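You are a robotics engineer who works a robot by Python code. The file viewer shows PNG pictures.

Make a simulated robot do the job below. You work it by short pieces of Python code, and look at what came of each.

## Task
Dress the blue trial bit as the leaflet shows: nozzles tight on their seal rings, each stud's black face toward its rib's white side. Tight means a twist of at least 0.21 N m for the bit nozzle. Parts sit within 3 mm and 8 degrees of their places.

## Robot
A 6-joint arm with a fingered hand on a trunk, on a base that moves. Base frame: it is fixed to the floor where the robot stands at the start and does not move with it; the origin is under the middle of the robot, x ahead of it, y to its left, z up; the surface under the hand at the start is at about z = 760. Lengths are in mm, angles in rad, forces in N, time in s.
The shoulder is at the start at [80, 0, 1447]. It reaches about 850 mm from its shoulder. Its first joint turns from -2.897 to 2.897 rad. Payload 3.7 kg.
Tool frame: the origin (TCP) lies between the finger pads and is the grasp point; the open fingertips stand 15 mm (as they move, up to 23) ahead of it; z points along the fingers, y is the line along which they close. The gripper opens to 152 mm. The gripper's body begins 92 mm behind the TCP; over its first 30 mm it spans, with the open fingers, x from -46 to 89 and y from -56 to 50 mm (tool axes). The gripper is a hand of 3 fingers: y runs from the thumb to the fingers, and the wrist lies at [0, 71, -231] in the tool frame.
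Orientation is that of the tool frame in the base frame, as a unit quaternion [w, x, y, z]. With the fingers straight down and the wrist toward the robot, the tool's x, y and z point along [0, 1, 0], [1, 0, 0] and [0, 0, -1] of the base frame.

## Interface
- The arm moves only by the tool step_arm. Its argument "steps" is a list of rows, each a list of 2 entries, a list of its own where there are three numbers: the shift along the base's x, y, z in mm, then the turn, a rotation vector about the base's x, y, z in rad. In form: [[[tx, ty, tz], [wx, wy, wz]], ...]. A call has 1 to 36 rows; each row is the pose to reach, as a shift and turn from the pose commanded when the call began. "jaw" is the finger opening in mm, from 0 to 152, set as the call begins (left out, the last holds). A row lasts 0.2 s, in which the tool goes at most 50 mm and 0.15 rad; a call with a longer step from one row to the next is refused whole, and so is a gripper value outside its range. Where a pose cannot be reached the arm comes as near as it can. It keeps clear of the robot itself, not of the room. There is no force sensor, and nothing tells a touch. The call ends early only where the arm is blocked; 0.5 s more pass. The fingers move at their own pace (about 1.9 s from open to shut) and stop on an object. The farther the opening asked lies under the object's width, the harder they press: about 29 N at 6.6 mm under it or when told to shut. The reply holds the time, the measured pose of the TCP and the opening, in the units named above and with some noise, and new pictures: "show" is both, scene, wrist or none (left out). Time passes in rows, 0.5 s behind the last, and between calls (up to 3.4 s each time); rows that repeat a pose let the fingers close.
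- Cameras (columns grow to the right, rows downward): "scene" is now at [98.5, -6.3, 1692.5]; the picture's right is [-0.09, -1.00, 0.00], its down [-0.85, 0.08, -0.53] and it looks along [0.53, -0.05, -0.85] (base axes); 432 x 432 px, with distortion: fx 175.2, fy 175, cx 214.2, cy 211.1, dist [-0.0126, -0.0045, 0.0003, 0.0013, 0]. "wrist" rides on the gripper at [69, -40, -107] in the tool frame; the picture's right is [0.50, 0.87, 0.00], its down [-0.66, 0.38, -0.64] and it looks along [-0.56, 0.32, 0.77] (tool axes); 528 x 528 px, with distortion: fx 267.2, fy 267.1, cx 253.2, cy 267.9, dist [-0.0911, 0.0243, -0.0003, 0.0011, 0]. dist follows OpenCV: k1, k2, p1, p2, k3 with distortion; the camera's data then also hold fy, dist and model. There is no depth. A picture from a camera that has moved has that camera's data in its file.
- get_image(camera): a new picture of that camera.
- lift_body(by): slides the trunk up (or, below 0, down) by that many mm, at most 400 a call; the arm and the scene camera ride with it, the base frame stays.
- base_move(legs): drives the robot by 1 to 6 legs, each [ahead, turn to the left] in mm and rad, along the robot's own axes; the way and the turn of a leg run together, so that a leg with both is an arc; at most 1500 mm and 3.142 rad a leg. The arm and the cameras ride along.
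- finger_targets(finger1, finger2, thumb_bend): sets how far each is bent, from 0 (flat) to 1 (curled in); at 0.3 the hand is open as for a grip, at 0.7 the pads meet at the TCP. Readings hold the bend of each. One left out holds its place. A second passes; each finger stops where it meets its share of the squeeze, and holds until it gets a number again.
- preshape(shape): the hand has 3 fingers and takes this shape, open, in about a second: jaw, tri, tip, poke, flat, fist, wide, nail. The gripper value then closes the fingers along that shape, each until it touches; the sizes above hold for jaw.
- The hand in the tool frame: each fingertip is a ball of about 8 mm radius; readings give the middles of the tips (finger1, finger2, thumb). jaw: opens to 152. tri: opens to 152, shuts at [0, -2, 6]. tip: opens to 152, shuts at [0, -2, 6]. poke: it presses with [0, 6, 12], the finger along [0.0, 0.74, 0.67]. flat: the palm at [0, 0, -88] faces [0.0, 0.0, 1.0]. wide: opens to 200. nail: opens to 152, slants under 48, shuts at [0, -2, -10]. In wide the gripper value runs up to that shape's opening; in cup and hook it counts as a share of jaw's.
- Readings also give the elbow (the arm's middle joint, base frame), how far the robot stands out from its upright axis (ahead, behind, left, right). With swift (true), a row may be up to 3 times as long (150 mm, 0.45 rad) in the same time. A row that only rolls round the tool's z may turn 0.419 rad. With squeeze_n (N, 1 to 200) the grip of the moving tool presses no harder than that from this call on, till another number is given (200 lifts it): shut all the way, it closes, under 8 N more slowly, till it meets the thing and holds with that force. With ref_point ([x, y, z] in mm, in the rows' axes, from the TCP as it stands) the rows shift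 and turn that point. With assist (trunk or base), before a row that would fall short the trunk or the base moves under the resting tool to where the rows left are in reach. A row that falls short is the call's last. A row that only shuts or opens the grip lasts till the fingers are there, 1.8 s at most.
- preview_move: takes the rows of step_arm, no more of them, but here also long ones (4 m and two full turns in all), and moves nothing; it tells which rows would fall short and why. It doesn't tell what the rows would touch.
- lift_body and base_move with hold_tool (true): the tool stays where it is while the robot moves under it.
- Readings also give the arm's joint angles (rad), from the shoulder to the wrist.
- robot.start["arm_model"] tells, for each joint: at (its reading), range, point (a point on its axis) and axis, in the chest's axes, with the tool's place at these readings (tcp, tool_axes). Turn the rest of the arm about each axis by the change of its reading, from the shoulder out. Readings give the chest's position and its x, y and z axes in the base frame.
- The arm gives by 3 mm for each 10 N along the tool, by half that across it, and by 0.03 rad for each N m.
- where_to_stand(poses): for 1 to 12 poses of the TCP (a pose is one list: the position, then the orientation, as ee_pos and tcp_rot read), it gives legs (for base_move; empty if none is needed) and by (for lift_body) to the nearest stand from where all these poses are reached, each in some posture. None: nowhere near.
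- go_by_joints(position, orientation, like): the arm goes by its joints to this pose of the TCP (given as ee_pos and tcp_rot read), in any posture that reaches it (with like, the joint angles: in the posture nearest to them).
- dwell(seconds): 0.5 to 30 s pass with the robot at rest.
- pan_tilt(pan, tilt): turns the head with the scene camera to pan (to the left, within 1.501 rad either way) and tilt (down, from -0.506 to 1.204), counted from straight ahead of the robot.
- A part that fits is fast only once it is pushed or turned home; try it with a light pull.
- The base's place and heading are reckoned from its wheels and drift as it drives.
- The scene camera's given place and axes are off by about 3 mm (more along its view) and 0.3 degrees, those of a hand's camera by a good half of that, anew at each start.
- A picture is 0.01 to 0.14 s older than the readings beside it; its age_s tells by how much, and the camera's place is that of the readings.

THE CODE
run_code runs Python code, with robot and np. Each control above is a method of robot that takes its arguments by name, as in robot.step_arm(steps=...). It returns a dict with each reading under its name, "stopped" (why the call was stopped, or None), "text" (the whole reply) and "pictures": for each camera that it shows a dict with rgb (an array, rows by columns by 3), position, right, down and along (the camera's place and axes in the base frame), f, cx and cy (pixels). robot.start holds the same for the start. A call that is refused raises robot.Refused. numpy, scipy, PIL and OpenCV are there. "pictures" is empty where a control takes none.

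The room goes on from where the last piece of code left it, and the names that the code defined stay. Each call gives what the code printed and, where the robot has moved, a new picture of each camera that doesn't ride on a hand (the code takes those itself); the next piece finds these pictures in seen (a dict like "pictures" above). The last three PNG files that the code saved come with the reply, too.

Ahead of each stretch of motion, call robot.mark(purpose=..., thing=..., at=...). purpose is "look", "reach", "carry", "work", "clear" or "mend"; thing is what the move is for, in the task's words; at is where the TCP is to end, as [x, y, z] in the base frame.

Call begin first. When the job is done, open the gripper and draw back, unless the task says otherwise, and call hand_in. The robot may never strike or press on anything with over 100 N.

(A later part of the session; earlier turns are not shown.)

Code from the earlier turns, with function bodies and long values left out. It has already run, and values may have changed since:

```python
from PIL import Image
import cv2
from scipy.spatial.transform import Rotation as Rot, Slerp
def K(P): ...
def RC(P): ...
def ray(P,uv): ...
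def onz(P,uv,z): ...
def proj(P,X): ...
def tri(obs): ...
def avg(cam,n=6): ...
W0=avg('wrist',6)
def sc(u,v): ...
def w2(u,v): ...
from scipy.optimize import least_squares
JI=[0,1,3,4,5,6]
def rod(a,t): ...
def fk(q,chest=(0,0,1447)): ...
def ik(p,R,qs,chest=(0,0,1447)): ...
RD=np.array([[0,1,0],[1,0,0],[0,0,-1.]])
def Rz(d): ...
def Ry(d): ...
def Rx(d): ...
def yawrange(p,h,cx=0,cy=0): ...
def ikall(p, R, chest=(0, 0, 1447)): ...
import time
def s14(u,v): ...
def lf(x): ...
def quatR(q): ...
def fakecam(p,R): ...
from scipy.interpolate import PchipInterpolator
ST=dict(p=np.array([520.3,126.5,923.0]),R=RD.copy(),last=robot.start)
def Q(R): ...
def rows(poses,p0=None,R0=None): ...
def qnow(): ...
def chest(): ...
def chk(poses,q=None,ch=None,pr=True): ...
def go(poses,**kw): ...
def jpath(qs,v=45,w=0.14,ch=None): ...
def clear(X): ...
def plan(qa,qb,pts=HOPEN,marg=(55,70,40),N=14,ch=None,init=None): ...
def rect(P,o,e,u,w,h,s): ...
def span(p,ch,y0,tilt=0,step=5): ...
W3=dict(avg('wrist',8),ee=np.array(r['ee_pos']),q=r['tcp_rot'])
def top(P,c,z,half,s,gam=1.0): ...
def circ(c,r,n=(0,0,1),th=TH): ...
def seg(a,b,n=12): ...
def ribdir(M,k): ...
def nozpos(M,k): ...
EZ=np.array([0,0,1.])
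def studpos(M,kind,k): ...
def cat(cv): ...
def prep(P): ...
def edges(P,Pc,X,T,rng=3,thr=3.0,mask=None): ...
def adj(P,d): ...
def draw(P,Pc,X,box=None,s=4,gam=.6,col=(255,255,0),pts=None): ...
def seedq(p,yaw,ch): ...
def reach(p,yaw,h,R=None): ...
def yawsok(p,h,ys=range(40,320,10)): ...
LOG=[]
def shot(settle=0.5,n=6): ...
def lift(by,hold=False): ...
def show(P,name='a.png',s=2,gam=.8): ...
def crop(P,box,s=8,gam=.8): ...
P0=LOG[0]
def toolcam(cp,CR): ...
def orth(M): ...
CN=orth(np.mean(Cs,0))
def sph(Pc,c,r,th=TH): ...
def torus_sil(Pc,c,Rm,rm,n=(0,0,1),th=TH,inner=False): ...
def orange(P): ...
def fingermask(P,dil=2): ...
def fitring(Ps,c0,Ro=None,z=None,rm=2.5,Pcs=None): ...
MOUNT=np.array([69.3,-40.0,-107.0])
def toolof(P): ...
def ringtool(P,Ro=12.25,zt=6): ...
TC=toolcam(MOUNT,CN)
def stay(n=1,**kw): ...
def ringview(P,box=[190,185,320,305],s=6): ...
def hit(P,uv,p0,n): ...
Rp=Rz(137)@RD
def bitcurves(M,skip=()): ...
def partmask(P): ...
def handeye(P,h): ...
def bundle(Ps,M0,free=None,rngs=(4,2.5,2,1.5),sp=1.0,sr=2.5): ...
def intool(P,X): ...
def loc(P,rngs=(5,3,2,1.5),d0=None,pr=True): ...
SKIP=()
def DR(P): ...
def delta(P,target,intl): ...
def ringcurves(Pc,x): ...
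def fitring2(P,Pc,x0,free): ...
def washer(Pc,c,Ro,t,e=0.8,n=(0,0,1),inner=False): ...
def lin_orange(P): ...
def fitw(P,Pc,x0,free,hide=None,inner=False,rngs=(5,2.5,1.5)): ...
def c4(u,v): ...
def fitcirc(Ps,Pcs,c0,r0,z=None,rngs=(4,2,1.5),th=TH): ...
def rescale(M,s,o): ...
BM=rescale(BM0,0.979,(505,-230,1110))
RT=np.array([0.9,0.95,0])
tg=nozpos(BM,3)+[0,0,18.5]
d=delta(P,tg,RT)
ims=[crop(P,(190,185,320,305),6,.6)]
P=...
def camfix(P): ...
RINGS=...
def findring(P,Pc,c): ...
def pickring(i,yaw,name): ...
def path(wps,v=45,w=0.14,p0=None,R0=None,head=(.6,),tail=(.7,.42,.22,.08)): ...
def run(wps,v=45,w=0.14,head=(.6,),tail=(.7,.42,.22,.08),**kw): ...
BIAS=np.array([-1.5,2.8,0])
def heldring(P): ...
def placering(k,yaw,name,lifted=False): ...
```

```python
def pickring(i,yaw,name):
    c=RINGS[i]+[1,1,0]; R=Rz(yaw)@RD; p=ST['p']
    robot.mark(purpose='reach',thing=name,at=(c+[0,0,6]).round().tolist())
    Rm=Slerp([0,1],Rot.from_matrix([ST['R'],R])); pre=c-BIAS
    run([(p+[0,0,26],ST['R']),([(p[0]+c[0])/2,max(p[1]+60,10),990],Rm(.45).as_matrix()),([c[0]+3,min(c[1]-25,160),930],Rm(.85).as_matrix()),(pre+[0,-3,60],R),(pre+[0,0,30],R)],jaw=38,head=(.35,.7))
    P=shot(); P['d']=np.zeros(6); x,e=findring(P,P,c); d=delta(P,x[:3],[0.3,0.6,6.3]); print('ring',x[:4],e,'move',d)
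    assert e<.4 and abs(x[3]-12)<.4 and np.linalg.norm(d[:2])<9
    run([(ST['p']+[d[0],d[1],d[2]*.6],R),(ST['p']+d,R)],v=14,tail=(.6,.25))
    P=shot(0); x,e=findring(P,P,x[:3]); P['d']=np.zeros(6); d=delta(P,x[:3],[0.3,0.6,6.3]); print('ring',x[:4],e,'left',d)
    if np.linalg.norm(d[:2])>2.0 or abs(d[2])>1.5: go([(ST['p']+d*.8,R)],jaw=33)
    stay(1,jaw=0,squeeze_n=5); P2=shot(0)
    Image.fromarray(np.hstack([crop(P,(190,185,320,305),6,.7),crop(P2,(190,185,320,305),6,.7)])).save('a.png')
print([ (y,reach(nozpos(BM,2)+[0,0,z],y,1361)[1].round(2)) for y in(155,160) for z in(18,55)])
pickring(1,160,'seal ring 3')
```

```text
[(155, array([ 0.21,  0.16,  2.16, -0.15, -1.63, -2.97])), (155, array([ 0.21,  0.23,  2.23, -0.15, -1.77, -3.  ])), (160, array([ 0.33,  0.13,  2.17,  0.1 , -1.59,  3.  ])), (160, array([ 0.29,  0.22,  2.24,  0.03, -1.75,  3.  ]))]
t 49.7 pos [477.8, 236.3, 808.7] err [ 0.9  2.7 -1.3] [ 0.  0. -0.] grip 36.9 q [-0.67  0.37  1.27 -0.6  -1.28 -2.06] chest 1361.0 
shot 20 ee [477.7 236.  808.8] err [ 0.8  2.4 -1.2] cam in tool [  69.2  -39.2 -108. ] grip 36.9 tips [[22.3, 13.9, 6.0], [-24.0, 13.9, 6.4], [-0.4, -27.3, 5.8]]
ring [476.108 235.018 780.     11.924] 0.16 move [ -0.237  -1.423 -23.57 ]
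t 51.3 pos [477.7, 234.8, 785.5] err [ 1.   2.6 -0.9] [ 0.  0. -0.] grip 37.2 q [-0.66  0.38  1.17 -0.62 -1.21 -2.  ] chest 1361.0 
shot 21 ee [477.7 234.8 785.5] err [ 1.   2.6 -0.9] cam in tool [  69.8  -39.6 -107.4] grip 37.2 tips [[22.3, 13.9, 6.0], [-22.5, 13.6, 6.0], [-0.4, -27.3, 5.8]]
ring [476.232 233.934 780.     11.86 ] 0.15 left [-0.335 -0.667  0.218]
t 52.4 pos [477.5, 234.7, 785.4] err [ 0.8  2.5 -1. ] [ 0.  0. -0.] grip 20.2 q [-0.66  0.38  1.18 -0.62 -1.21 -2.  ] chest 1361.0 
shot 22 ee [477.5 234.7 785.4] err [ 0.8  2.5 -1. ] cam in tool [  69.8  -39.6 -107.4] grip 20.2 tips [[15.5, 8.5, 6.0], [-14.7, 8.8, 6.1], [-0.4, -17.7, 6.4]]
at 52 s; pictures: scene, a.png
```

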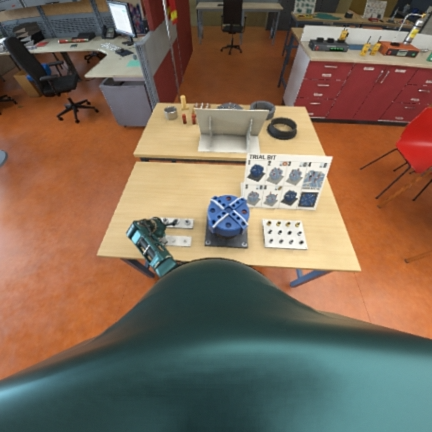

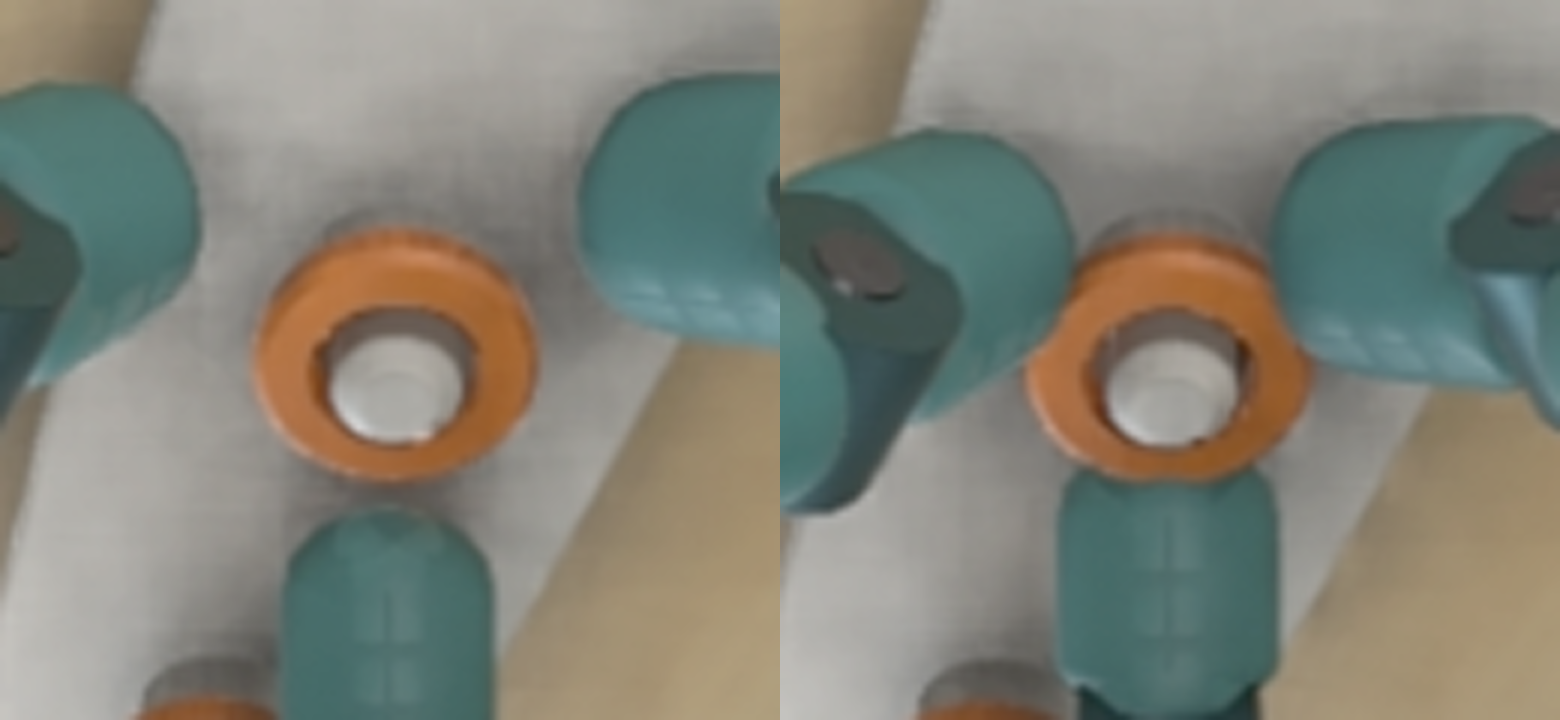

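```python
BIAS=np.array([0.0,2.9,-1.0])
def placering(k,yaw,name,lifted=False,hz=18.3):
    R=Rz(yaw)@RD; p=ST['p'].copy(); R_=ST['R']; n=nozpos(BM,k); tg=n+[0,0,hz]
    robot.mark(purpose='carry',thing=name,at=tg.round().tolist())
    Rm=Slerp([0,1],Rot.from_matrix([R_,R])); pre=n-BIAS+[0,0,34]
    w=[] if lifted else [(p+[0,0,22],R_)]
    w+=[([p[0]+(pre[0]-p[0])*.1,min(p[1]-5,150),930],Rm(.25).as_matrix()),([p[0]+(pre[0]-p[0])*.45,55,988],Rm(.55).as_matrix()),(pre+[0,8,16],R),(pre,R)]
    run(w,head=(.6,) if lifted else (.12,.25,.5))
    P=shot(); loc(P); RT=heldring(P); d=delta(P,tg,RT); print('move',d); assert np.linalg.norm(d[:2])<10
    run([(ST['p']+[d[0],d[1],d[2]*.6],R),(ST['p']+d,R)],v=10,tail=(.6,.25))
    for i in range(4):
        P=shot(); loc(P); RT=heldring(P); d=delta(P,tg,RT); print('left',d)
        if np.linalg.norm(d[:2])<1.0 and abs(d[2])<1.8: break
        go([(ST['p']+d*[.9,.9,.7],R)])
    else: raise RuntimeError('not centred')
    robot.mark(purpose='clear',thing=name,at=tg.round().tolist())
    stay(1,jaw=30); P2=shot(0)
    Image.fromarray(np.hstack([crop(P,(190,185,320,305),6,.6),crop(P2,(190,185,320,305),6,.6)])).save('a.png')
placering(2,151,'seal ring 3',hz=20)
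```

```text
t 55.9 pos [439.8, -94.5, 965.8] err [-1.6  2.2 -1.8] [0.1 0.1 0.3] grip 20.8 q [ 0.2   0.19  2.19 -0.19 -1.7  -2.94] chest 1361.0 
shot 23 ee [439.8 -94.3 965.8] err [-1.6  2.4 -1.8] cam in tool [  68.5  -40.3 -107.3] grip 21.5 tips [[15.5, 8.5, 6.0], [-14.7, 8.8, 6.1], [-0.4, -17.7, 6.4]]
loc [-1.38  0.28 -0.83 -6.09  3.12 -2.98] med 0.27 inl 269 / 330
held ring [ 0.968 -0.128  4.898] 0.19 -> [0.635 0.067 5.443]
move [  2.702   0.635 -12.333]
t 57.5 pos [443.2, -92.4, 953.9] err [-0.9  3.6 -1.4] [0.1 0.1 0.3] grip 20.5 q [ 0.19  0.17  2.16 -0.2  -1.66 -2.92] chest 1361.0 
shot 24 ee [443.1 -92.5 954. ] err [-1.   3.5 -1.3] cam in tool [  68.8  -38.3 -107.7] grip 19.8 tips [[15.5, 8.5, 6.0], [-14.7, 8.8, 6.1], [-0.4, -17.7, 6.4]]
loc [ 0.14  0.28 -0.48 -6.98  2.91 -4.6 ] med 0.24 inl 241 / 308
held ring [ 1.23  -0.136  4.818] 0.2 -> [0.798 0.118 5.528]
left [-0.105 -1.13  -0.834]
t 58.7 pos [443.2, -92.5, 954.1] err [-0.8  4.6 -0.6] [0.1 0.1 0.3] grip 21.1 q [ 0.19  0.17  2.16 -0.2  -1.66 -2.92] chest 1361.0 
shot 25 ee [443.2 -92.5 954.1] err [-0.8  4.6 -0.6] cam in tool [  68.8  -38.2 -107.6] grip 21.2 tips [[15.5, 8.5, 6.0], [-15.2, 8.6, 6.7], [-0.4, -17.7, 6.4]]
loc [ 0.18  0.19 -0.51 -6.14  2.95 -4.74] med 0.24 inl 246 / 307
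held ring [0.961 0.115 4.712] 0.22 -> [0.684 0.277 5.165]
left [-0.063 -1.302 -0.875]
t 59.9 pos [442.3, -95.5, 954.1] err [-1.7  2.7 -0. ] [0.1 0.1 0.3] grip 21.5 q [ 0.2   0.17  2.15 -0.19 -1.65 -2.92] chest 1361.0 
shot 26 ee [442.3 -95.4 954.1] err [-1.7  2.8 -0. ] cam in tool [  68.2  -38.5 -105.1] grip 20.6 tips [[15.5, 8.5, 6.0], [-15.2, 8.6, 6.7], [-0.4, -17.7, 6.4]]
loc [ 0.3   0.44  0.79 -4.47  1.4  -3.25] med 0.25 inl 237 / 315
held ring [ 1.667 -0.291  3.914] 0.19 -> [1.039 0.078 4.945]
left [0.135 1.132 0.152]
t 61.1 pos [440.4, -94.2, 954.0] err [-3.7  3.  -0.2] [0.1 0.1 0.3] grip 20.4 q [ 0.2   0.17  2.16 -0.19 -1.66 -2.92] chest 1361.0 
shot 27 ee [440.4 -94.2 953.9] err [-3.7  3.  -0.3] cam in tool [  68.7  -40.5 -107.8] grip 20.4 tips [[15.5, 8.5, 6.0], [-15.2, 8.6, 6.7], [-0.4, -17.7, 6.4]]
loc [-0.36  0.94 -0.64 -5.9   2.34 -2.76] med 0.25 inl 248 / 316
held ring [ 1.439 -0.102  4.234] 0.16 -> [0.937 0.193 5.057]
left [ 1.263  0.877 -0.764]
t 62.3 pos [443.9, -93.6, 952.0] err [-1.3  2.8 -1.7] [-0.1  0.1  0.3] grip 20.4 q [ 0.2   0.17  2.15 -0.2  -1.65 -2.92] chest 1361.0 
Traceback (most recent call last):
  File "code37", line 20, in <module>
    placering(2,151,'seal ring 3',hz=20)
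    ~~~~~~~~~^^^^^^^^^^^^^^^^^^^^^^^^^^^
  File "code37", line 16, in placering
    else: raise RuntimeError('not centred')
          ^^^^^^^^^^^^^^^^^^^^^^^^^^^^^^^^^
RuntimeError: not centred
at 62 s; pictures: scene
```

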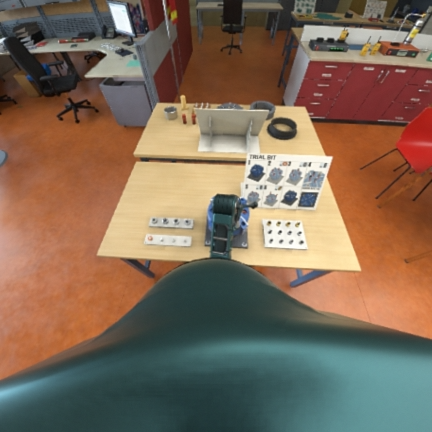

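```python
P=shot(); loc(P); RT=heldring(P); tg=nozpos(BM,2)+[0,0,20]; d=delta(P,tg,RT); print('left',d)
for i in list(range(4,11))+list(range(14,20))+list(range(23,len(LOG))):
    p=LOG[i]
    if 'd' not in p: loc(p,pr=False)
    v=toolof(adj(p,p['d']))[0]; print(i,'cmd',p['cmd'].round(1),'vis-cmd',(v-p['cmd']).round(1),'ee-vis',(p['ee']-v).round(1),'cam-vis',(toolof(p)[0]-v).round(1),'fk-vis',(fk(p['q'],[0,-1,p['h']])[0]-v).round(1),p['q'],p['h'])
```

```text
shot 28 ee [442.  -93.5 952.8] err [-3.2  2.9 -0.9] cam in tool [  68.   -40.6 -107.1] grip 20.4 tips [[15.5, 8.5, 6.0], [-15.2, 8.6, 6.7], [-0.4, -17.7, 6.4]]
loc [-0.8   0.53  0.57 -6.24  2.46 -4.14] med 0.24 inl 244 / 305
held ring [ 1.564 -0.201  4.029] 0.15 -> [0.994 0.135 4.964]
left [-0.361  0.119 -0.148]
4 cmd [ 501.  -174.6  970.8] vis-cmd [-6.4  5.2  0.9] ee-vis [ 0.7 -1.5  0.2] cam-vis [-0.1  0.9 -0.2] fk-vis [ 1.2 -1.9  0.4] [ 0.321  0.391  1.892 -0.276 -1.627 -2.819] 1360.0
5 cmd [ 509.2 -178.3  946.1] vis-cmd [-4.3  3.4  3.8] ee-vis [ 0.7 -1.1 -0.6] cam-vis [-0.5 -0.5 -0.5] fk-vis [ 2.6 -2.1 -0.1] [ 0.326  0.387  1.798 -0.272 -1.527 -2.794] 1360.4
6 cmd [ 506.8 -177.1  943.2] vis-cmd [-1.8  2.4  6.6] ee-vis [ 0.5 -0.9 -0.7] cam-vis [0.1 0.1 0.4] fk-vis [ 2.6 -2.1 -1.1] [ 0.323  0.382  1.801 -0.278 -1.52  -2.791] 1360.0
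7 cmd [ 506.8 -177.1  950.2] vis-cmd [-2.9  3.6 -0. ] ee-vis [ 1.4 -0.7 -0.3] cam-vis [ 1.1 -0.5 -0.6] fk-vis [ 1.2 -1.6  0.6] [ 0.323  0.384  1.806 -0.274 -1.538 -2.796] 1361.0
8 cmd [ 505.  -179.2  951.1] vis-cmd [-2.1  4.8 -0.1] ee-vis [ 1.3 -1.   0.6] cam-vis [ 0.2 -0.2  0.3] fk-vis [ 1.6 -1.8  1.2] [ 0.326  0.384  1.812 -0.272 -1.541 -2.8  ] 1361.0
9 cmd [ 504.  -180.6  950.3] vis-cmd [-1.7  4.9 -0.2] ee-vis [ 1.4 -1.3  0. ] cam-vis [ 1.2 -0.5  0.2] fk-vis [ 1.2 -2.5  1.4] [ 0.332  0.382  1.812 -0.269 -1.538 -2.801] 1361.0
10 cmd [ 504.  -180.6  950.3] vis-cmd [-2.1  4.7 -0.4] ee-vis [ 0.5 -2.1  0.7] cam-vis [ 1.2 -0.4  0.2] fk-vis [ 1.4 -2.7  1.6] [ 0.332  0.382  1.812 -0.271 -1.538 -2.801] 1361.0
14 cmd [ 584.  -119.1  968.6] vis-cmd [-2.4  3.8 -2.4] ee-vis [2.8 0.3 0.7] cam-vis [1.3 1.6 0.5] fk-vis [ 1.7 -1.4  1.6] [ 0.106  0.635  1.422 -0.599 -1.653 -2.253] 1361.0
15 cmd [ 585.5 -120.2  953.4] vis-cmd [-3.9  3.9 -2. ] ee-vis [1.8 0.6 0.4] cam-vis [ 1.3 -0.3  1.1] fk-vis [ 1.9 -1.5  1.6] [ 0.108  0.62   1.391 -0.597 -1.613 -2.229] 1361.0
16 cmd [ 587.2 -120.2  953. ] vis-cmd [-2.9  3.6 -1.6] ee-vis [ 2.4 -1.   0.4] cam-vis [1.9 1.6 0.4] fk-vis [ 1.8 -1.4  1.4] [ 0.108  0.628  1.375 -0.597 -1.607 -2.224] 1361.0
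17 cmd [ 586.3 -119.7  952.7] vis-cmd [-2.1  3.2 -1.4] ee-vis [ 2.4 -1.   0.5] cam-vis [1.9 1.5 0.5] fk-vis [ 1.9 -1.5  1.5] [ 0.108  0.628  1.375 -0.597 -1.607 -2.224] 1361.0
18 cmd [ 585.5 -119.4  952.4] vis-cmd [-2.2  3.9 -1.1] ee-vis [ 2.  -0.7  1.2] cam-vis [1.9 0.6 0.1] fk-vis [ 1.9 -1.3  1.5] [ 0.106  0.625  1.381 -0.597 -1.611 -2.224] 1361.0
19 cmd [ 585.5 -119.4  952.4] vis-cmd [-2.2  3.9 -1.1] ee-vis [ 2.1 -0.7  1.2] cam-vis [1.9 0.6 0. ] fk-vis [ 1.8 -1.3  1.5] [ 0.106  0.625  1.381 -0.597 -1.611 -2.224] 1361.0
23 cmd [441.4 -96.7 967.6] vis-cmd [-2.3  2.8 -2.7] ee-vis [ 0.7 -0.4  0.8] cam-vis [1.5 0.4 1.3] fk-vis [ 0.5 -1.9  1.7] [ 0.201  0.187  2.192 -0.194 -1.702 -2.934] 1361.0
24 cmd [444.1 -96.  955.3] vis-cmd [-2.1  4.  -1.8] ee-vis [ 1.1 -0.5  0.5] cam-vis [-0.2  0.5  1. ] fk-vis [ 0.4 -1.4  1.3] [ 0.192  0.171  2.159 -0.197 -1.656 -2.92 ] 1361.0
25 cmd [444.  -97.1 954.7] vis-cmd [-2.   5.  -1.2] ee-vis [ 1.1 -0.5  0.6] cam-vis [-0.2  0.5  1. ] fk-vis [ 0.4 -1.4  1.2] [ 0.192  0.171  2.159 -0.197 -1.656 -2.92 ] 1361.0
26 cmd [444.  -98.2 954.1] vis-cmd [-2.1  4.2 -1.6] ee-vis [ 0.4 -1.4  1.6] cam-vis [-0.4  0.  -0.4] fk-vis [-0.1 -1.6  0.7] [ 0.199  0.169  2.155 -0.194 -1.651 -2.923] 1361.0
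27 cmd [444.1 -97.2 954.2] vis-cmd [-3.3  3.3 -0.8] ee-vis [-0.4 -0.3  0.5] cam-vis [ 0.4 -0.3  1.1] fk-vis [ 0.6 -1.7  1.5] [ 0.199  0.169  2.162 -0.194 -1.655 -2.925] 1361.0
28 cmd [445.2 -96.4 953.7] vis-cmd [-2.8  3.3 -0.9] ee-vis [-0.4 -0.4  0. ] cam-vis [ 0.7  0.1 -0.1] fk-vis [ 0.6 -1.4  1.1] [ 0.195  0.171  2.155 -0.195 -1.651 -2.922] 1361.0
at 63 s; pictures: scene
```

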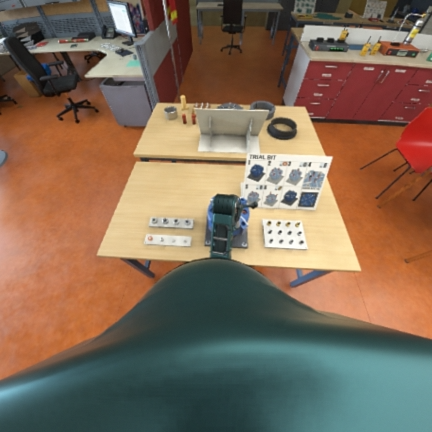

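```python
robot.mark(purpose='clear',thing='seal ring 3',at=tg.round().tolist())
stay(1,jaw=30); P2=shot(0)
Image.fromarray(np.hstack([crop(P,(190,185,320,305),6,.6),crop(P2,(190,185,320,305),6,.6)])).save('a.png')
def fkcam(P):
    p,R=fk(P['q'],[0,-1,P['h']]); Pn={k:v for k,v in P.items() if k!='d'}; Pn['position']=p+R@MOUNT; Pn['right'],Pn['down'],Pn['along']=(R@CN).T; return Pn
W3['q']=np.array([0.169,0.3,1.84,-0.283,-1.497,-2.772]); W3['h']=1447.; W0['q']=np.array(robot.start['joint angles'])[JI]; W0['h']=1447.
for p in [W3]+[LOG[i] for i in(4,8,14,16,23,24,28)]:
    v,Rv=toolof(adj(p,p['d'])); f_,Rf=fk(p['q'],[0,-1,p['h']]); print(v.round(),(f_-v).round(1),(Rf.T@Rot.from_matrix(Rv@Rf.T).as_rotvec()*1000).round(1))
for i in(0,1,11,12,20,21):
    p=fkcam(LOG[i]); c=RINGS[{0:3,1:3,11:2,12:2,20:1,21:1}[i]]; print(i,findring(p,p,c))
p=fkcam(W0); print(fitw(p,p,[458,116,780,12,4.6,7,0,0],[0,1,3]),fitw(p,p,[467.7,176,780,12,4.6,7,0,0],[0,1,3]))
```

```text
t 64.2 pos [442.0, -93.5, 952.7] err [-3.2  2.9 -1. ] [0.1 0.1 0.3] grip 27.5 q [ 0.2   0.17  2.15 -0.2  -1.65 -2.92] chest 1361.0 
shot 29 ee [442.  -93.5 952.7] err [-3.2  2.9 -1. ] cam in tool [  68.   -40.5 -107.2] grip 27.5 tips [[20.0, 10.7, 5.9], [-20.3, 11.3, 6.0], [-0.4, -22.8, 5.9]]
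[ 505. -103. 1011.] [ 0.9 -1.8  1.3] [-1.8  4.1  1.3]
[ 495. -169.  972.] [ 1.2 -1.9  0.4] [-1.5  6.1  1.6]
[ 503. -174.  951.] [ 1.6 -1.8  1.2] [-1.6  7.   1.8]
[ 582. -115.  966.] [ 1.7 -1.4  1.6] [-0.1  5.1  2.6]
[ 584. -117.  951.] [ 1.8 -1.4  1.4] [0.3 6.  2.3]
[439. -94. 965.] [ 0.5 -1.9  1.7] [-1.1  6.3  2.9]
[442. -92. 953.] [ 0.4 -1.4  1.3] [2.2 8.3 5.5]
[442. -93. 953.] [ 0.6 -1.4  1.1] [1.4 7.4 6.1]
0 (array([457.866, 115.349, 780.   ,  11.916,   4.6  ,   7.   ,   0.   ,   0.   ]), np.float64(0.12))
1 (array([458.003, 115.575, 780.   ,  11.883,   4.6  ,   7.   ,   0.   ,   0.   ]), np.float64(0.24))
11 (array([466.588, 175.78 , 780.   ,  11.971,   4.6  ,   7.   ,   0.   ,   0.   ]), np.float64(0.14))
12 (array([466.773, 175.691, 780.   ,  11.925,   4.6  ,   7.   ,   0.   ,   0.   ]), np.float64(0.18))
20 (array([476.607, 235.331, 780.   ,  12.022,   4.6  ,   7.   ,   0.   ,   0.   ]), np.float64(0.16))
21 (array([476.323, 233.449, 780.   ,  11.898,   4.6  ,   7.   ,   0.   ,   0.   ]), np.float64(0.14))
(array([458.62 , 113.796, 780.   ,  12.115,   4.6  ,   7.   ,   0.   ,   0.   ]), np.float64(0.08)) (array([467.988, 174.262, 780.   ,  12.171,   4.6  ,   7.   ,   0.   ,   0.   ]), np.float64(0.09))
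at 64 s; pictures: scene, a.png
```

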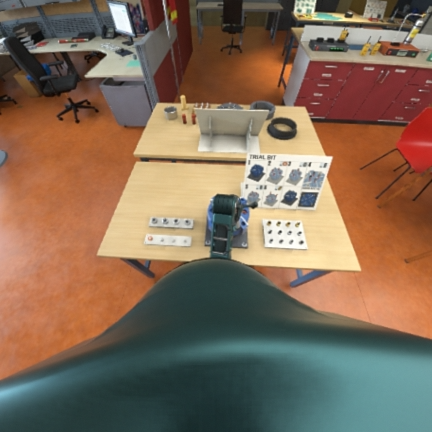

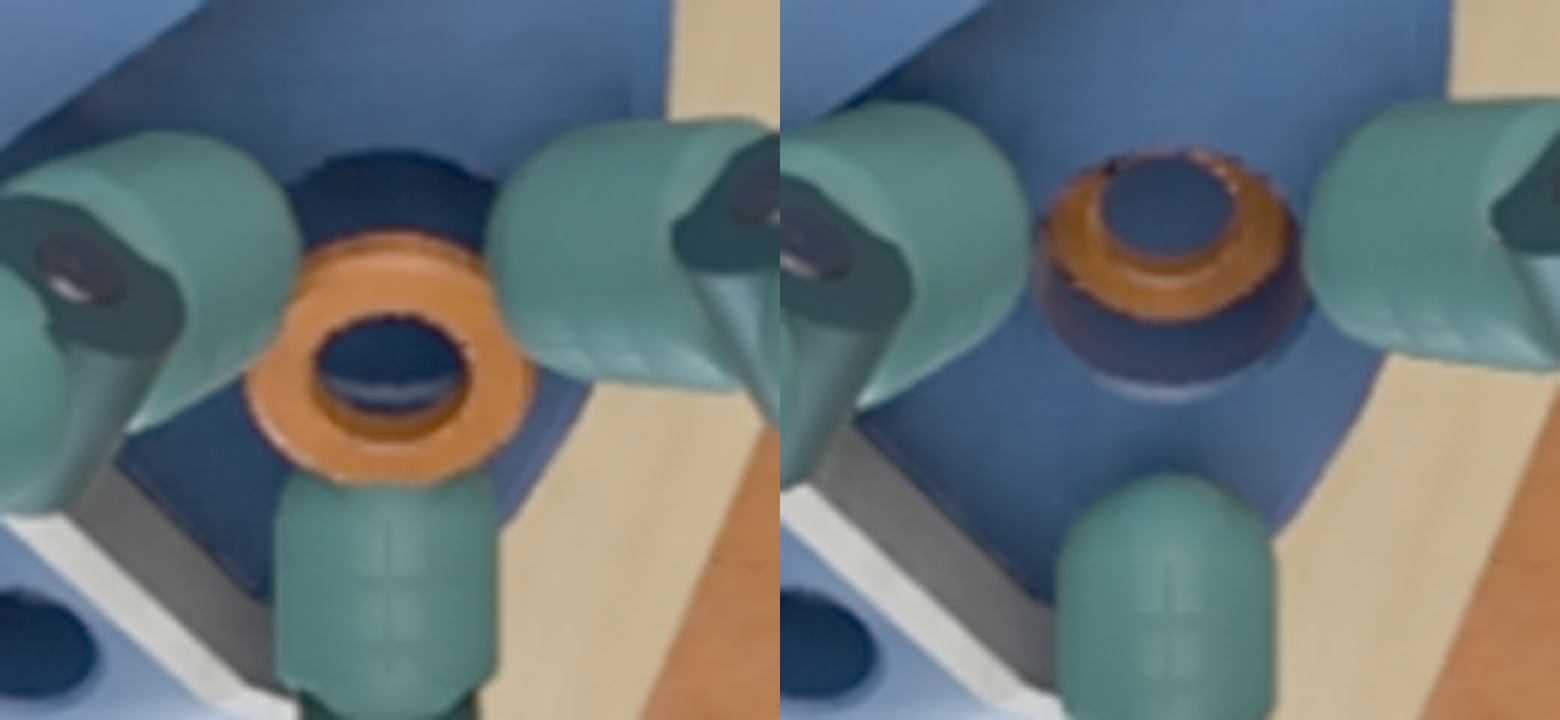

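```python
def shot(settle=0.5,n=6,pr=True):
    r=robot.dwell(seconds=settle) if settle else ST['last']; ST['last']=r
    P=avg('wrist',n); P['ee']=np.array(r['ee_pos']); P['Rt']=quatR(r['tcp_rot']); P['tips']=np.array(r['fingertips']); P['q']=qnow(); P['cmd']=ST['p'].copy(); P['Rc']=ST['R'].copy(); P['h']=r['chest position'][2]
    P['given']=P['position'].copy(); P=fkcam(P); LOG.append(P)
    if pr: print('shot',len(LOG)-1,'fk',toolof(P)[0].round(1),'fk-cmd',(toolof(P)[0]-ST['p']).round(1),'grip',r['grip_width'],'tips',r['fingertips'])
    return P
def go(poses,**kw):
    r=robot.step_arm(steps=rows(poses),**kw); ST['last']=r
    ST['p']=np.array(poses[-1][0],float); ST['R']=poses[-1][1].copy()
    p,R=fk(qnow(),[0,-1,r['chest position'][2]]); er=np.degrees(Rot.from_matrix(R@ST['R'].T).as_rotvec())
    print('t',r['clock'],'fk',p.round(1),'err',(p-ST['p']).round(1),er.round(1),'grip',r['grip_width'],'q',np.round(qnow(),2),'h',r['chest position'][2],'STOP: '+r['text'] if r['stopped'] else '')
    return r
for i in range(len(LOG)): LOG[i]=fkcam(LOG[i])
W3f=fkcam(W3); W0f=fkcam(W0)
BM['cx']+=1.2; BM['cy']-=1.6; BM['zf']+=1.3; BM['zr']+=1.3; HR=np.array([-.3,6.3,2.8]); BIAS=np.array([-1.0,2.2,0])
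RINGS[0]=np.array([485,293.5,780.])
pickring(0,172,'seal ring 4')
```

```text
t 67.7 fk [487.6 293.5 808.3] err [ 0.6  1.2 -1.7] [ 0.1  0.  -0. ] grip 36.8 q [-0.73  0.5   1.06 -0.57 -1.13 -2.13] h 1361.0 
shot 30 fk [488.  293.9 808.9] fk-cmd [ 1.   1.6 -1.1] grip 36.8 tips [[23.5, 14.0, 5.9], [-23.2, 14.0, 5.0], [-0.1, -27.7, 6.0]]
ring [486.156 293.69  780.     12.023] 0.16 move [ -1.184   0.007 -22.647]
t 69.2 fk [484.  293.3 787.1] err [-1.8  1.  -0.3] [ 0.   0.1 -0.1] grip 36.8 q [-0.74  0.5   0.97 -0.6  -1.06 -2.08] h 1361.0 
shot 31 fk [484.  293.3 787.1] fk-cmd [-1.8  1.  -0.3] grip 36.8 tips [[23.5, 14.0, 5.9], [-23.2, 14.0, 5.0], [-0.1, -27.7, 6.0]]
ring [485.587 292.047 780.     11.858] 0.22 left [ 2.26  -1.062 -0.76 ]
t 69.8 fk [486.  292.3 786.4] err [-1.7  0.8 -0.3] [-0.   0.2 -0. ] grip 32.6 q [-0.73  0.51  0.96 -0.6  -1.06 -2.08] h 1361.0 
t 70.7 fk [486.1 292.1 786.5] err [-1.5  0.7 -0.3] [-0.1  0.1 -0. ] grip 19.6 q [-0.73  0.51  0.96 -0.6  -1.06 -2.08] h 1361.0 
shot 32 fk [486.1 292.1 786.5] fk-cmd [-1.5  0.7 -0.3] grip 19.6 tips [[15.5, 8.8, 6.8], [-16.6, 10.2, 6.2], [-0.2, -18.1, 6.1]]
at 71 s; pictures: scene, a.png
```

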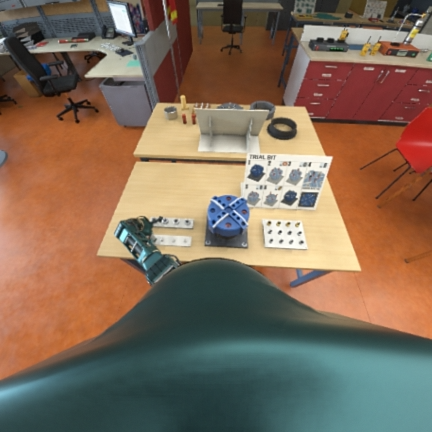

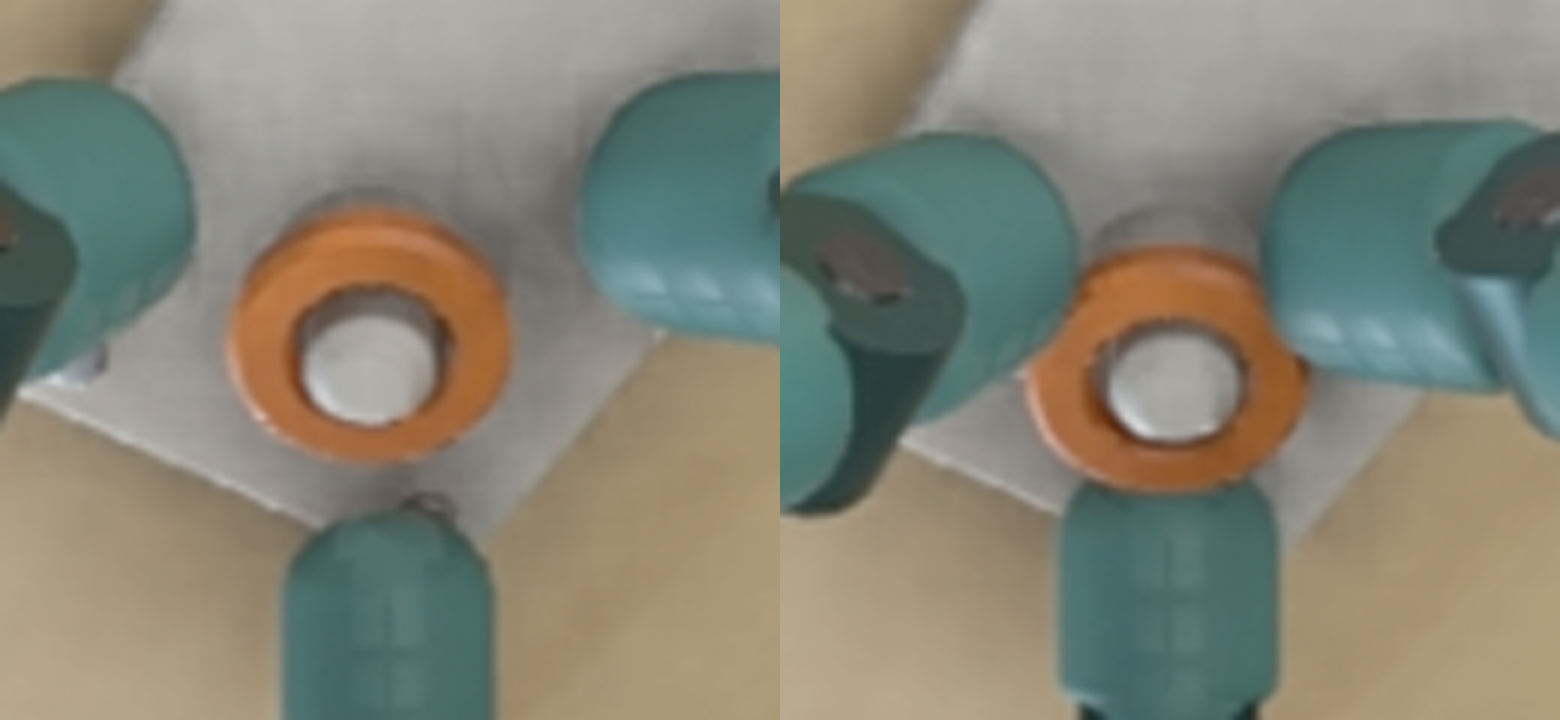

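```python
def placering(k,yaw,name,lifted=False,hz=18.3):
    R=Rz(yaw)@RD; p=ST['p'].copy(); R_=ST['R']; n=nozpos(BM,k); tg=n+[0,0,hz]
    robot.mark(purpose='carry',thing=name,at=tg.round().tolist())
    Rm=Slerp([0,1],Rot.from_matrix([R_,R])); pre=n-BIAS+[0,0,34]
    w=[(p+[0,0,22],R_),([p[0]+(pre[0]-p[0])*.3,170,925],Rm(.35).as_matrix()),([p[0]+(pre[0]-p[0])*.8,55,982],Rm(.7).as_matrix()),(pre+[0,8,12],R),(pre,R)]
    run(w,head=(.12,.25,.5))
    P=shot(); loc(P); RT=heldring(P); d=delta(P,tg,RT); print('move',d); assert np.linalg.norm(d[:2])<10
    run([(ST['p']+[d[0],d[1],d[2]*.6],R),(ST['p']+d,R)],v=10,tail=(.6,.25))
    for i in range(3):
        P=shot(); loc(P); RT=heldring(P); d=delta(P,tg,RT); print('left',d)
        if np.linalg.norm(d[:2])<1.3 and abs(d[2])<1.8: break
        go([(ST['p']+d*[.8,.8,.7],R)])
    else: raise RuntimeError('not centred')
    robot.mark(purpose='clear',thing=name,at=tg.round().tolist())
    stay(1,jaw=30); P2=shot(0)
    Image.fromarray(np.hstack([crop(P,(190,185,320,305),6,.6),crop(P2,(190,185,320,305),6,.6)])).save('a.png')
placering(1,106,'seal ring 4',hz=20.3)
```

```text
t 74.2 fk [524.9 -34.9 967.4] err [-0.5  3.4 -0.5] [ 0.1 -0.   0.1] grip 18.8 q [-0.08  0.49  1.69 -0.73 -1.91 -2.12] h 1361.0 
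shot 33 fk [525.  -34.7 967.5] fk-cmd [-0.5  3.6 -0.5] grip 18.9 tips [[15.0, 8.8, 6.1], [-16.6, 10.2, 6.2], [-0.4, -16.7, 6.2]]
loc [ 0.36 -1.12  0.04  1.77  8.26 -1.67] med 0.28 inl 201 / 262
held ring [-1.673  1.382  7.401] 0.19 -> [-0.692  0.81   5.82 ]
move [ -0.529  -1.338 -12.915]
t 75.8 fk [523.8 -38.2 953.8] err [-1.1  1.4 -1.3] [0.  0.  0.2] grip 19.3 q [-0.07  0.47  1.67 -0.72 -1.88 -2.1 ] h 1361.0 
shot 34 fk [523.5 -38.1 953.9] fk-cmd [-1.4  1.6 -1.1] grip 19.7 tips [[15.0, 8.8, 6.1], [-16.6, 10.2, 6.2], [-0.4, -16.7, 6.2]]
loc [ 0.69 -0.96  0.17  0.47  6.74 -1.03] med 0.29 inl 190 / 262
held ring [-0.207  1.025  5.533] 0.17 -> [0.148 0.815 4.958]
left [1.257 2.202 0.455]
t 77.0 fk [525.  -35.9 954.9] err [-0.9  1.9 -0.4] [0.  0.  0.1] grip 20.3 q [-0.08  0.48  1.66 -0.72 -1.88 -2.1 ] h 1361.0 
shot 35 fk [524.8 -36.  954.9] fk-cmd [-1.1  1.9 -0.4] grip 20.2 tips [[15.0, 8.8, 6.1], [-16.6, 10.2, 6.2], [-0.4, -16.7, 6.2]]
loc [ 0.52 -1.19  0.13  1.64  6.86 -2.37] med 0.26 inl 197 / 264
held ring [-0.699  0.949  5.983] 0.18 -> [-0.176  0.643  5.139]
left [-0.308  0.367 -0.54 ]
t 78.6 fk [524.8 -36.  954.9] err [-1.1  1.9 -0.4] [0.  0.1 0.2] grip 28.9 q [-0.08  0.48  1.66 -0.72 -1.88 -2.1 ] h 1361.0 
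shot 36 fk [524.8 -36.  954.9] fk-cmd [-1.1  1.9 -0.4] grip 28.9 tips [[20.2, 10.9, 5.5], [-20.4, 11.7, 6.2], [0.4, -23.0, 5.4]]
at 79 s; pictures: scene, a.png
```

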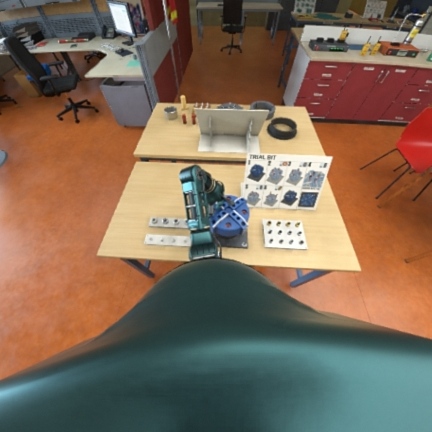

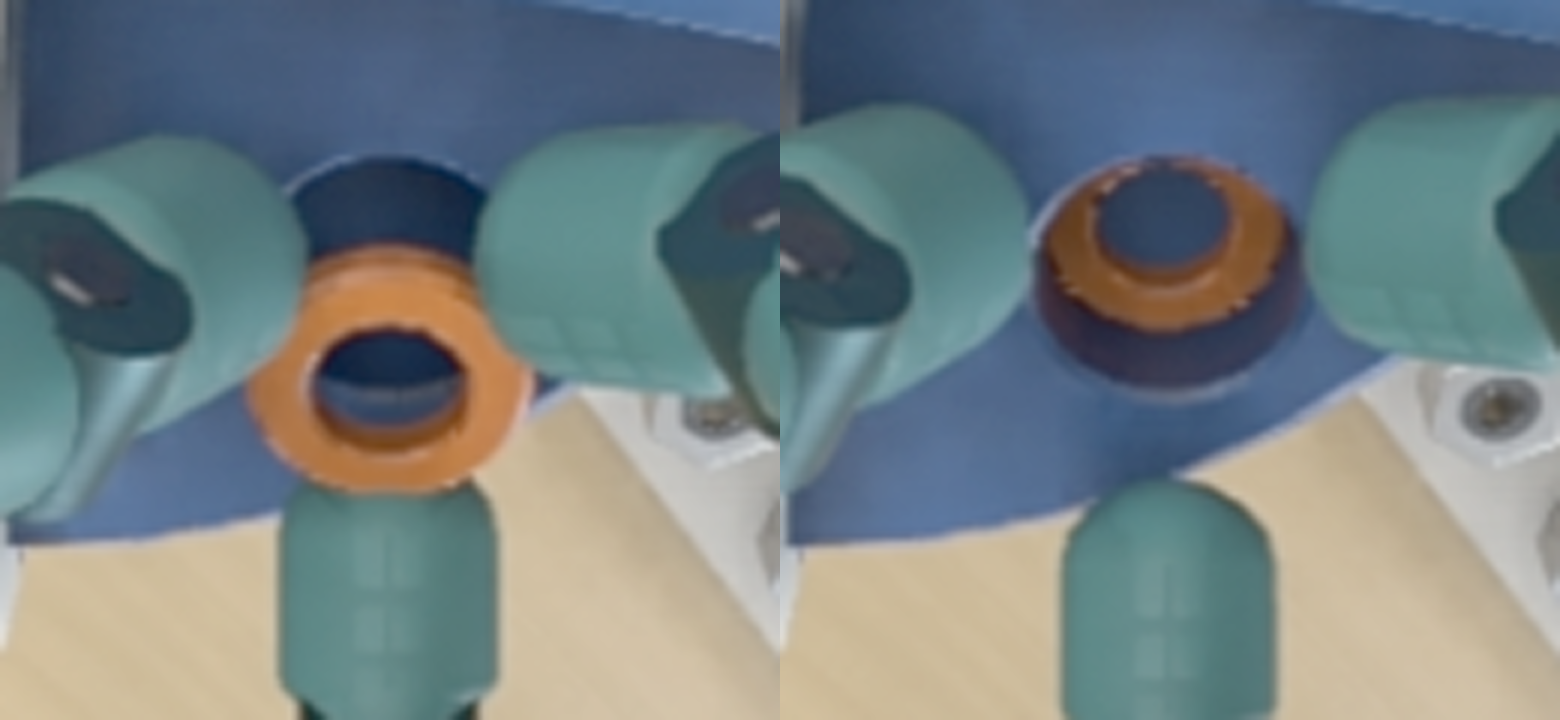

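```python
def bundle2(Ps,M0,h0,rngs=(2.5,2,1.5),sp=.35,sr=1.0,free=None):
    keys=list(M0) if free is None else free; n=len(keys)
    x=np.r_[[M0[k] for k in keys],h0,np.zeros(6*len(Ps))]
    def un(x): return dict(M0,**dict(zip(keys,x))),x[n:n+6],x[n+6:].reshape(-1,6)
    for rng in rngs:
        M,h,D=un(x); X,T=cat(bitcurves(M)); E=[edges(P,adj(handeye(P,h),d),X,T,rng,3,partmask(P)) for P,d in zip(Ps,D)]
        def f(x):
            M,h,D=un(x); X,T=cat(bitcurves(M))
            return np.r_[np.concatenate([((proj(adj(handeye(P,h),d),X)-e[0])*e[1]).sum(1)[e[2]]*.5 for P,d,e in zip(Ps,D,E)]),(D[:,:3]/sp*.15).ravel(),(D[:,3:]/sr*.15).ravel(),h[:3]/1.2*.15]
        r=least_squares(f,x,loss='cauchy',f_scale=.2,max_nfev=12); x=r.x
    return un(x)+(np.median(np.abs(r.fun))*2,)
t=time.time(); Ps=[W3f]+[LOG[i] for i in(4,10,14,19,23,29,33,36)]
M,h,D,e=bundle2(Ps,BM,np.r_[0,0,0,HR]); print({k:round(float(v),2) for k,v in M.items()},h,D,e,time.time()-t,sep='\n')
Image.fromarray(np.hstack([crop(LOG[11],(0,130,264,400),3),crop(LOG[30],(0,60,264,330),3)])).save('a.png')
Image.fromarray(np.hstack([crop(W0,(230,130,360,240),6),crop(P0,(100,250,230,390),6)[:660]])).save('b.png')
```

```text
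{'cx': 513.99, 'cy': -106.61, 'yaw': -9.18, 'zf': 932.95, 'zr': 947.31, 'Rn': 72.07, 'rn': 12.81, 'rs': 8.13, 'i0': 32.81, 'i1': 30.87, 'i2': 33.04, 'i3': 31.01, 'm0': 59.82, 'm1': 57.84, 'm2': 60.04, 'm3': 57.97, 'ro': 90.33, 'kn': 76.86, 'tl': 26.22, 'rg': 9.86, 'hw': 16.0, 'ww': 11.39, 'end': 108.09}
[-0.    -0.898 -0.015 -2.05   3.008  3.764]
[[ 0.294 -0.12   0.502  1.406 -0.304  0.675]
 [ 0.013 -0.153  0.873 -0.086  0.924  0.505]
 [-0.168  0.584 -0.42  -0.288  0.439  1.82 ]
 [ 0.1    0.027 -0.014 -0.684 -0.089 -0.36 ]
 [-0.077  0.078  0.046 -2.425 -1.043 -0.111]
 [ 0.203  0.363 -0.196 -0.333  0.087 -0.114]
 [-0.253 -0.178  0.136 -0.214 -0.596 -3.323]
 [-0.179 -0.073 -0.077  1.762  0.446  0.034]
 [ 0.088 -0.083 -0.117  1.102 -0.311 -0.969]]
0.21705232246683848
9.510493516921997
at 79 s; pictures: a.png, b.png
```

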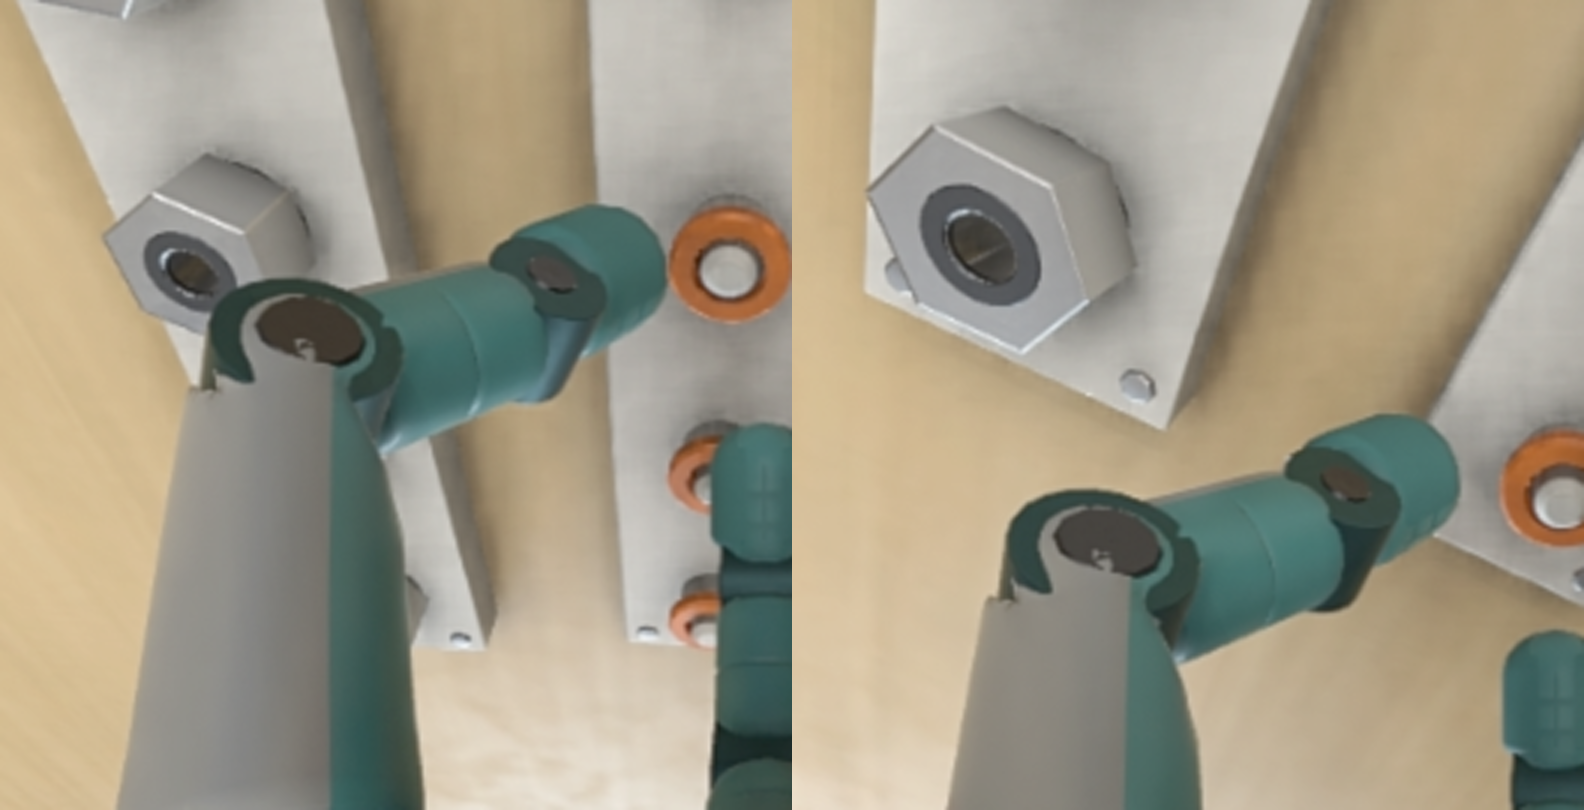

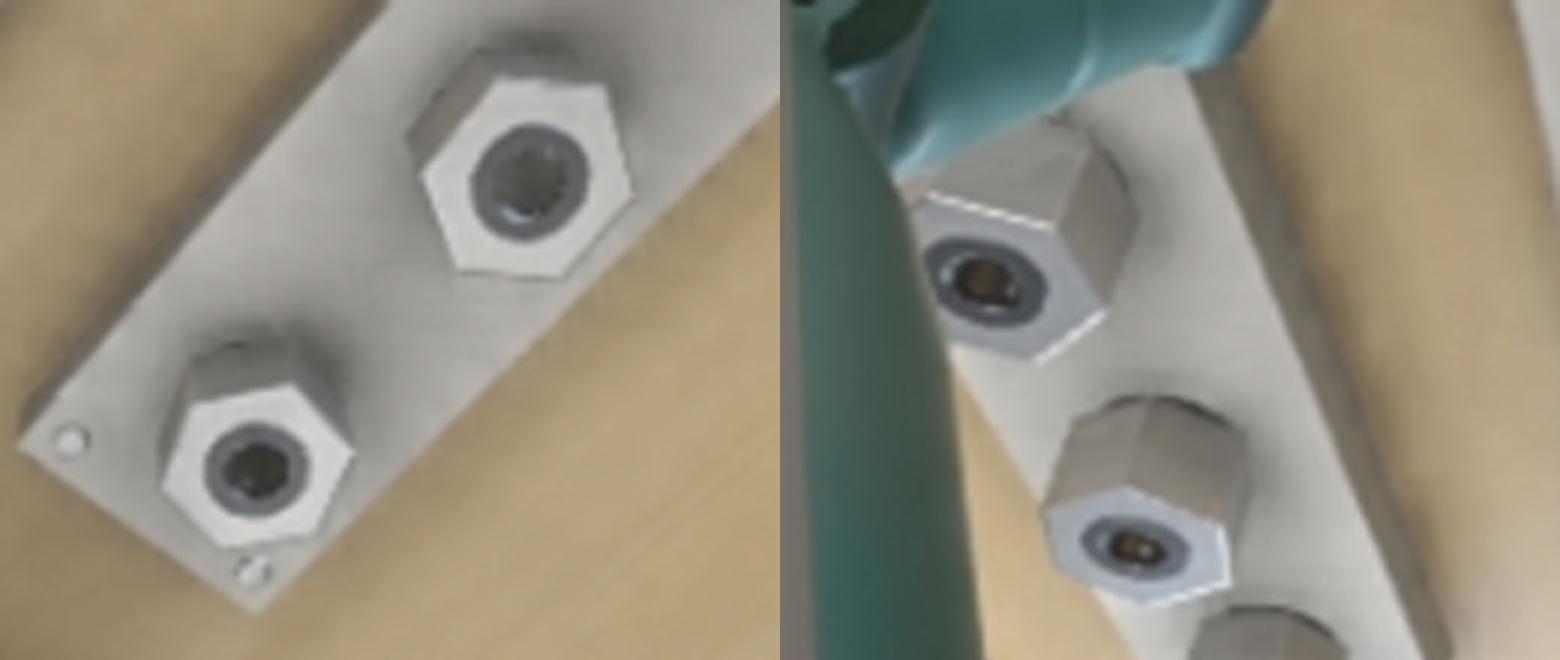

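```python
BM=M; BM.update(Rn=72.0,i0=32.9,i2=33.0,i1=30.9,i3=31.0,m0=59.9,m2=60.0,m1=57.9,m3=58.0)
CN0=CN.copy(); MOUNT0=MOUNT.copy(); CN=Rot.from_rotvec(h[3:]/1000).as_matrix()@CN0; MOUNT=MOUNT0+h[:3]; HR=np.zeros(3); TC=toolcam(MOUNT,CN)
for i in range(len(LOG)): LOG[i]=fkcam(LOG[i])
W3f=fkcam(W3); W0f=fkcam(W0)
def loc(P,rngs=(3,2,1.5),pr=True):
    d=np.zeros(6); X,T=cat(bitcurves(BM,SKIP))
    for rng in rngs:
        e=edges(P,adj(P,d),X,T,rng,3,partmask(P))
        f=lambda d:np.r_[((proj(adj(P,d),X)-e[0])*e[1]).sum(1)[e[2]]*.5,d[:3]/.5*.15,d[3:]/1.0*.15]
        r=least_squares(f,d,loss='cauchy',f_scale=.2); d=r.x
    P['d']=d
    if pr: print('loc',d.round(2),'med',(np.median(np.abs(r.fun))*2).round(2),'inl',(np.abs(r.fun)<.3).sum(),'/',len(r.fun))
    return adj(P,d)
def hexc(c,af,ang,n=EZ,m=7):
    n=np.array(n,float); a=np.array([1,0,0.])-n*n[0]; a/=np.linalg.norm(a); b=np.cross(n,a)*np.sign(n[2]); X=[];T=[]
    for k in range(6):
        t=np.radians(ang+60*k); u=a*np.cos(t)+b*np.sin(t); v=-a*np.sin(t)+b*np.cos(t)
        s=np.linspace(-.8,.8,m)*af/2/np.sqrt(3); X.append(np.array(c)+u*af/2+s[:,None]*v); T.append(np.tile(v,(m,1)))
    return np.vstack(X),np.vstack(T)
def nozc(x):
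    n=np.array([x[6],x[7],1.]); n/=np.linalg.norm(n); a=hexc(x[:3],x[3],x[4],n); b=circ(x[:3],x[5],n); return np.vstack([a[0],b[0]]),np.vstack([a[1],b[1]])
def genfit(cv,Ps,Pcs,x0,free,rngs=(4,2.5,1.5),thr=4,mask=True,prior=None,sel=None):
    x=np.array(x0,float)
    for rng in rngs:
        E=[edges(P,Pc,*cv(x),rng,thr,fingermask(P,2) if mask else None) for P,Pc in zip(Ps,Pcs)]
        def f(y):
            z=x.copy(); z[free]=y; X=cv(z)[0]
            return np.r_[np.concatenate([((proj(Pc,X)-e[0])*e[1]).sum(1)[e[2] if sel is None else e[2]&sel] for Pc,e in zip(Pcs,E)]),[] if prior is None else prior(z)]
        r=least_squares(f,x[free],loss='cauchy',f_scale=.4); x[free]=r.x
    return x,round(float(np.median(np.abs(r.fun))),2),int((np.abs(r.fun)<.7).sum())
def nozsearch(Ps,Pcs,c,af=28,rd=8,free=[0,1,2,3,4,5]):
    x,e,n=genfit(lambda x:circ(x[:3],x[3]),Ps,Pcs,np.r_[c,rd],[0,1],rngs=(4,3,2))
    res=[genfit(nozc,Ps,Pcs,np.r_[x[:3],af,a,rd,0,0],free,rngs=(3,2,1.5)) for a in range(0,60,12)]
    return max(res,key=lambda r:r[2])
for n_,a,b in(('n2',(268,594),(637,320)),('n1',(318,683),(748,203)),('n0',(356,746),(894,55))): print(n_,tri([(LOG[0],w2(*a)),(W0f,w2(*b))]))
print(tri([(LOG[30],((983-792)/3-.5,60+245/3-.5)),(W0f,w2(894,55))]), tri([(LOG[11],(190/3-.5,130+270/3-.5)),(W0f,w2(637,320))]))
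NZ={}
for i,uv,Ps in((3,(546,415),[W0f]),(2,(637,320),[W0f,LOG[11],LOG[0]]),(1,(748,203),[W0f,LOG[20],LOG[0]]),(0,(894,55),[W0f,LOG[30]])):
    x,e,n=nozsearch(Ps,Ps,onz(W0f,w2(*uv),794),free=[0,1,3,4,5] if i==3 else [0,1,2,3,4,5]); NZ[i]=x; print(i,x,e,n)
Image.fromarray(np.hstack([draw(LOG[30],LOG[30],nozc(NZ[0])[0],box=[10,80,130,190],s=6),draw(W0f,W0f,np.vstack([nozc(NZ[k])[0] for k in(2,3)]),box=[230,130,360,240],s=6)])).save('a.png')
```

```text
n2 (array([566.62 , 158.176, 794.272]), [array([ 0.149, -0.016]), array([0.057, 0.118])])
n1 (array([575.909, 217.174, 794.598]), [array([ 0.414, -0.055]), array([0.206, 0.452])])
n0 (array([586.642, 277.262, 793.391]), [array([-0.183,  0.027]), array([-0.099, -0.294])])
(array([585.321, 276.264, 796.397]), [array([-0.378, -0.356]), array([-0.003, -0.336])]) (array([566.903, 158.058, 793.286]), [array([0.063, 0.015]), array([0.01 , 0.036])])
3 [556.74   98.377 794.     27.102  12.113   8.566   0.      0.   ] 0.16 82
2 [566.09  157.932 794.708  27.675  -5.478   8.447   0.      0.   ] 0.25 191
1 [576.215 217.193 794.364  28.588  37.26    8.516   0.      0.   ] 0.14 169
0 [582.    273.916 802.579  26.84   21.951   8.158   0.      0.   ] 0.26 126
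at 79 s; pictures: a.png
```

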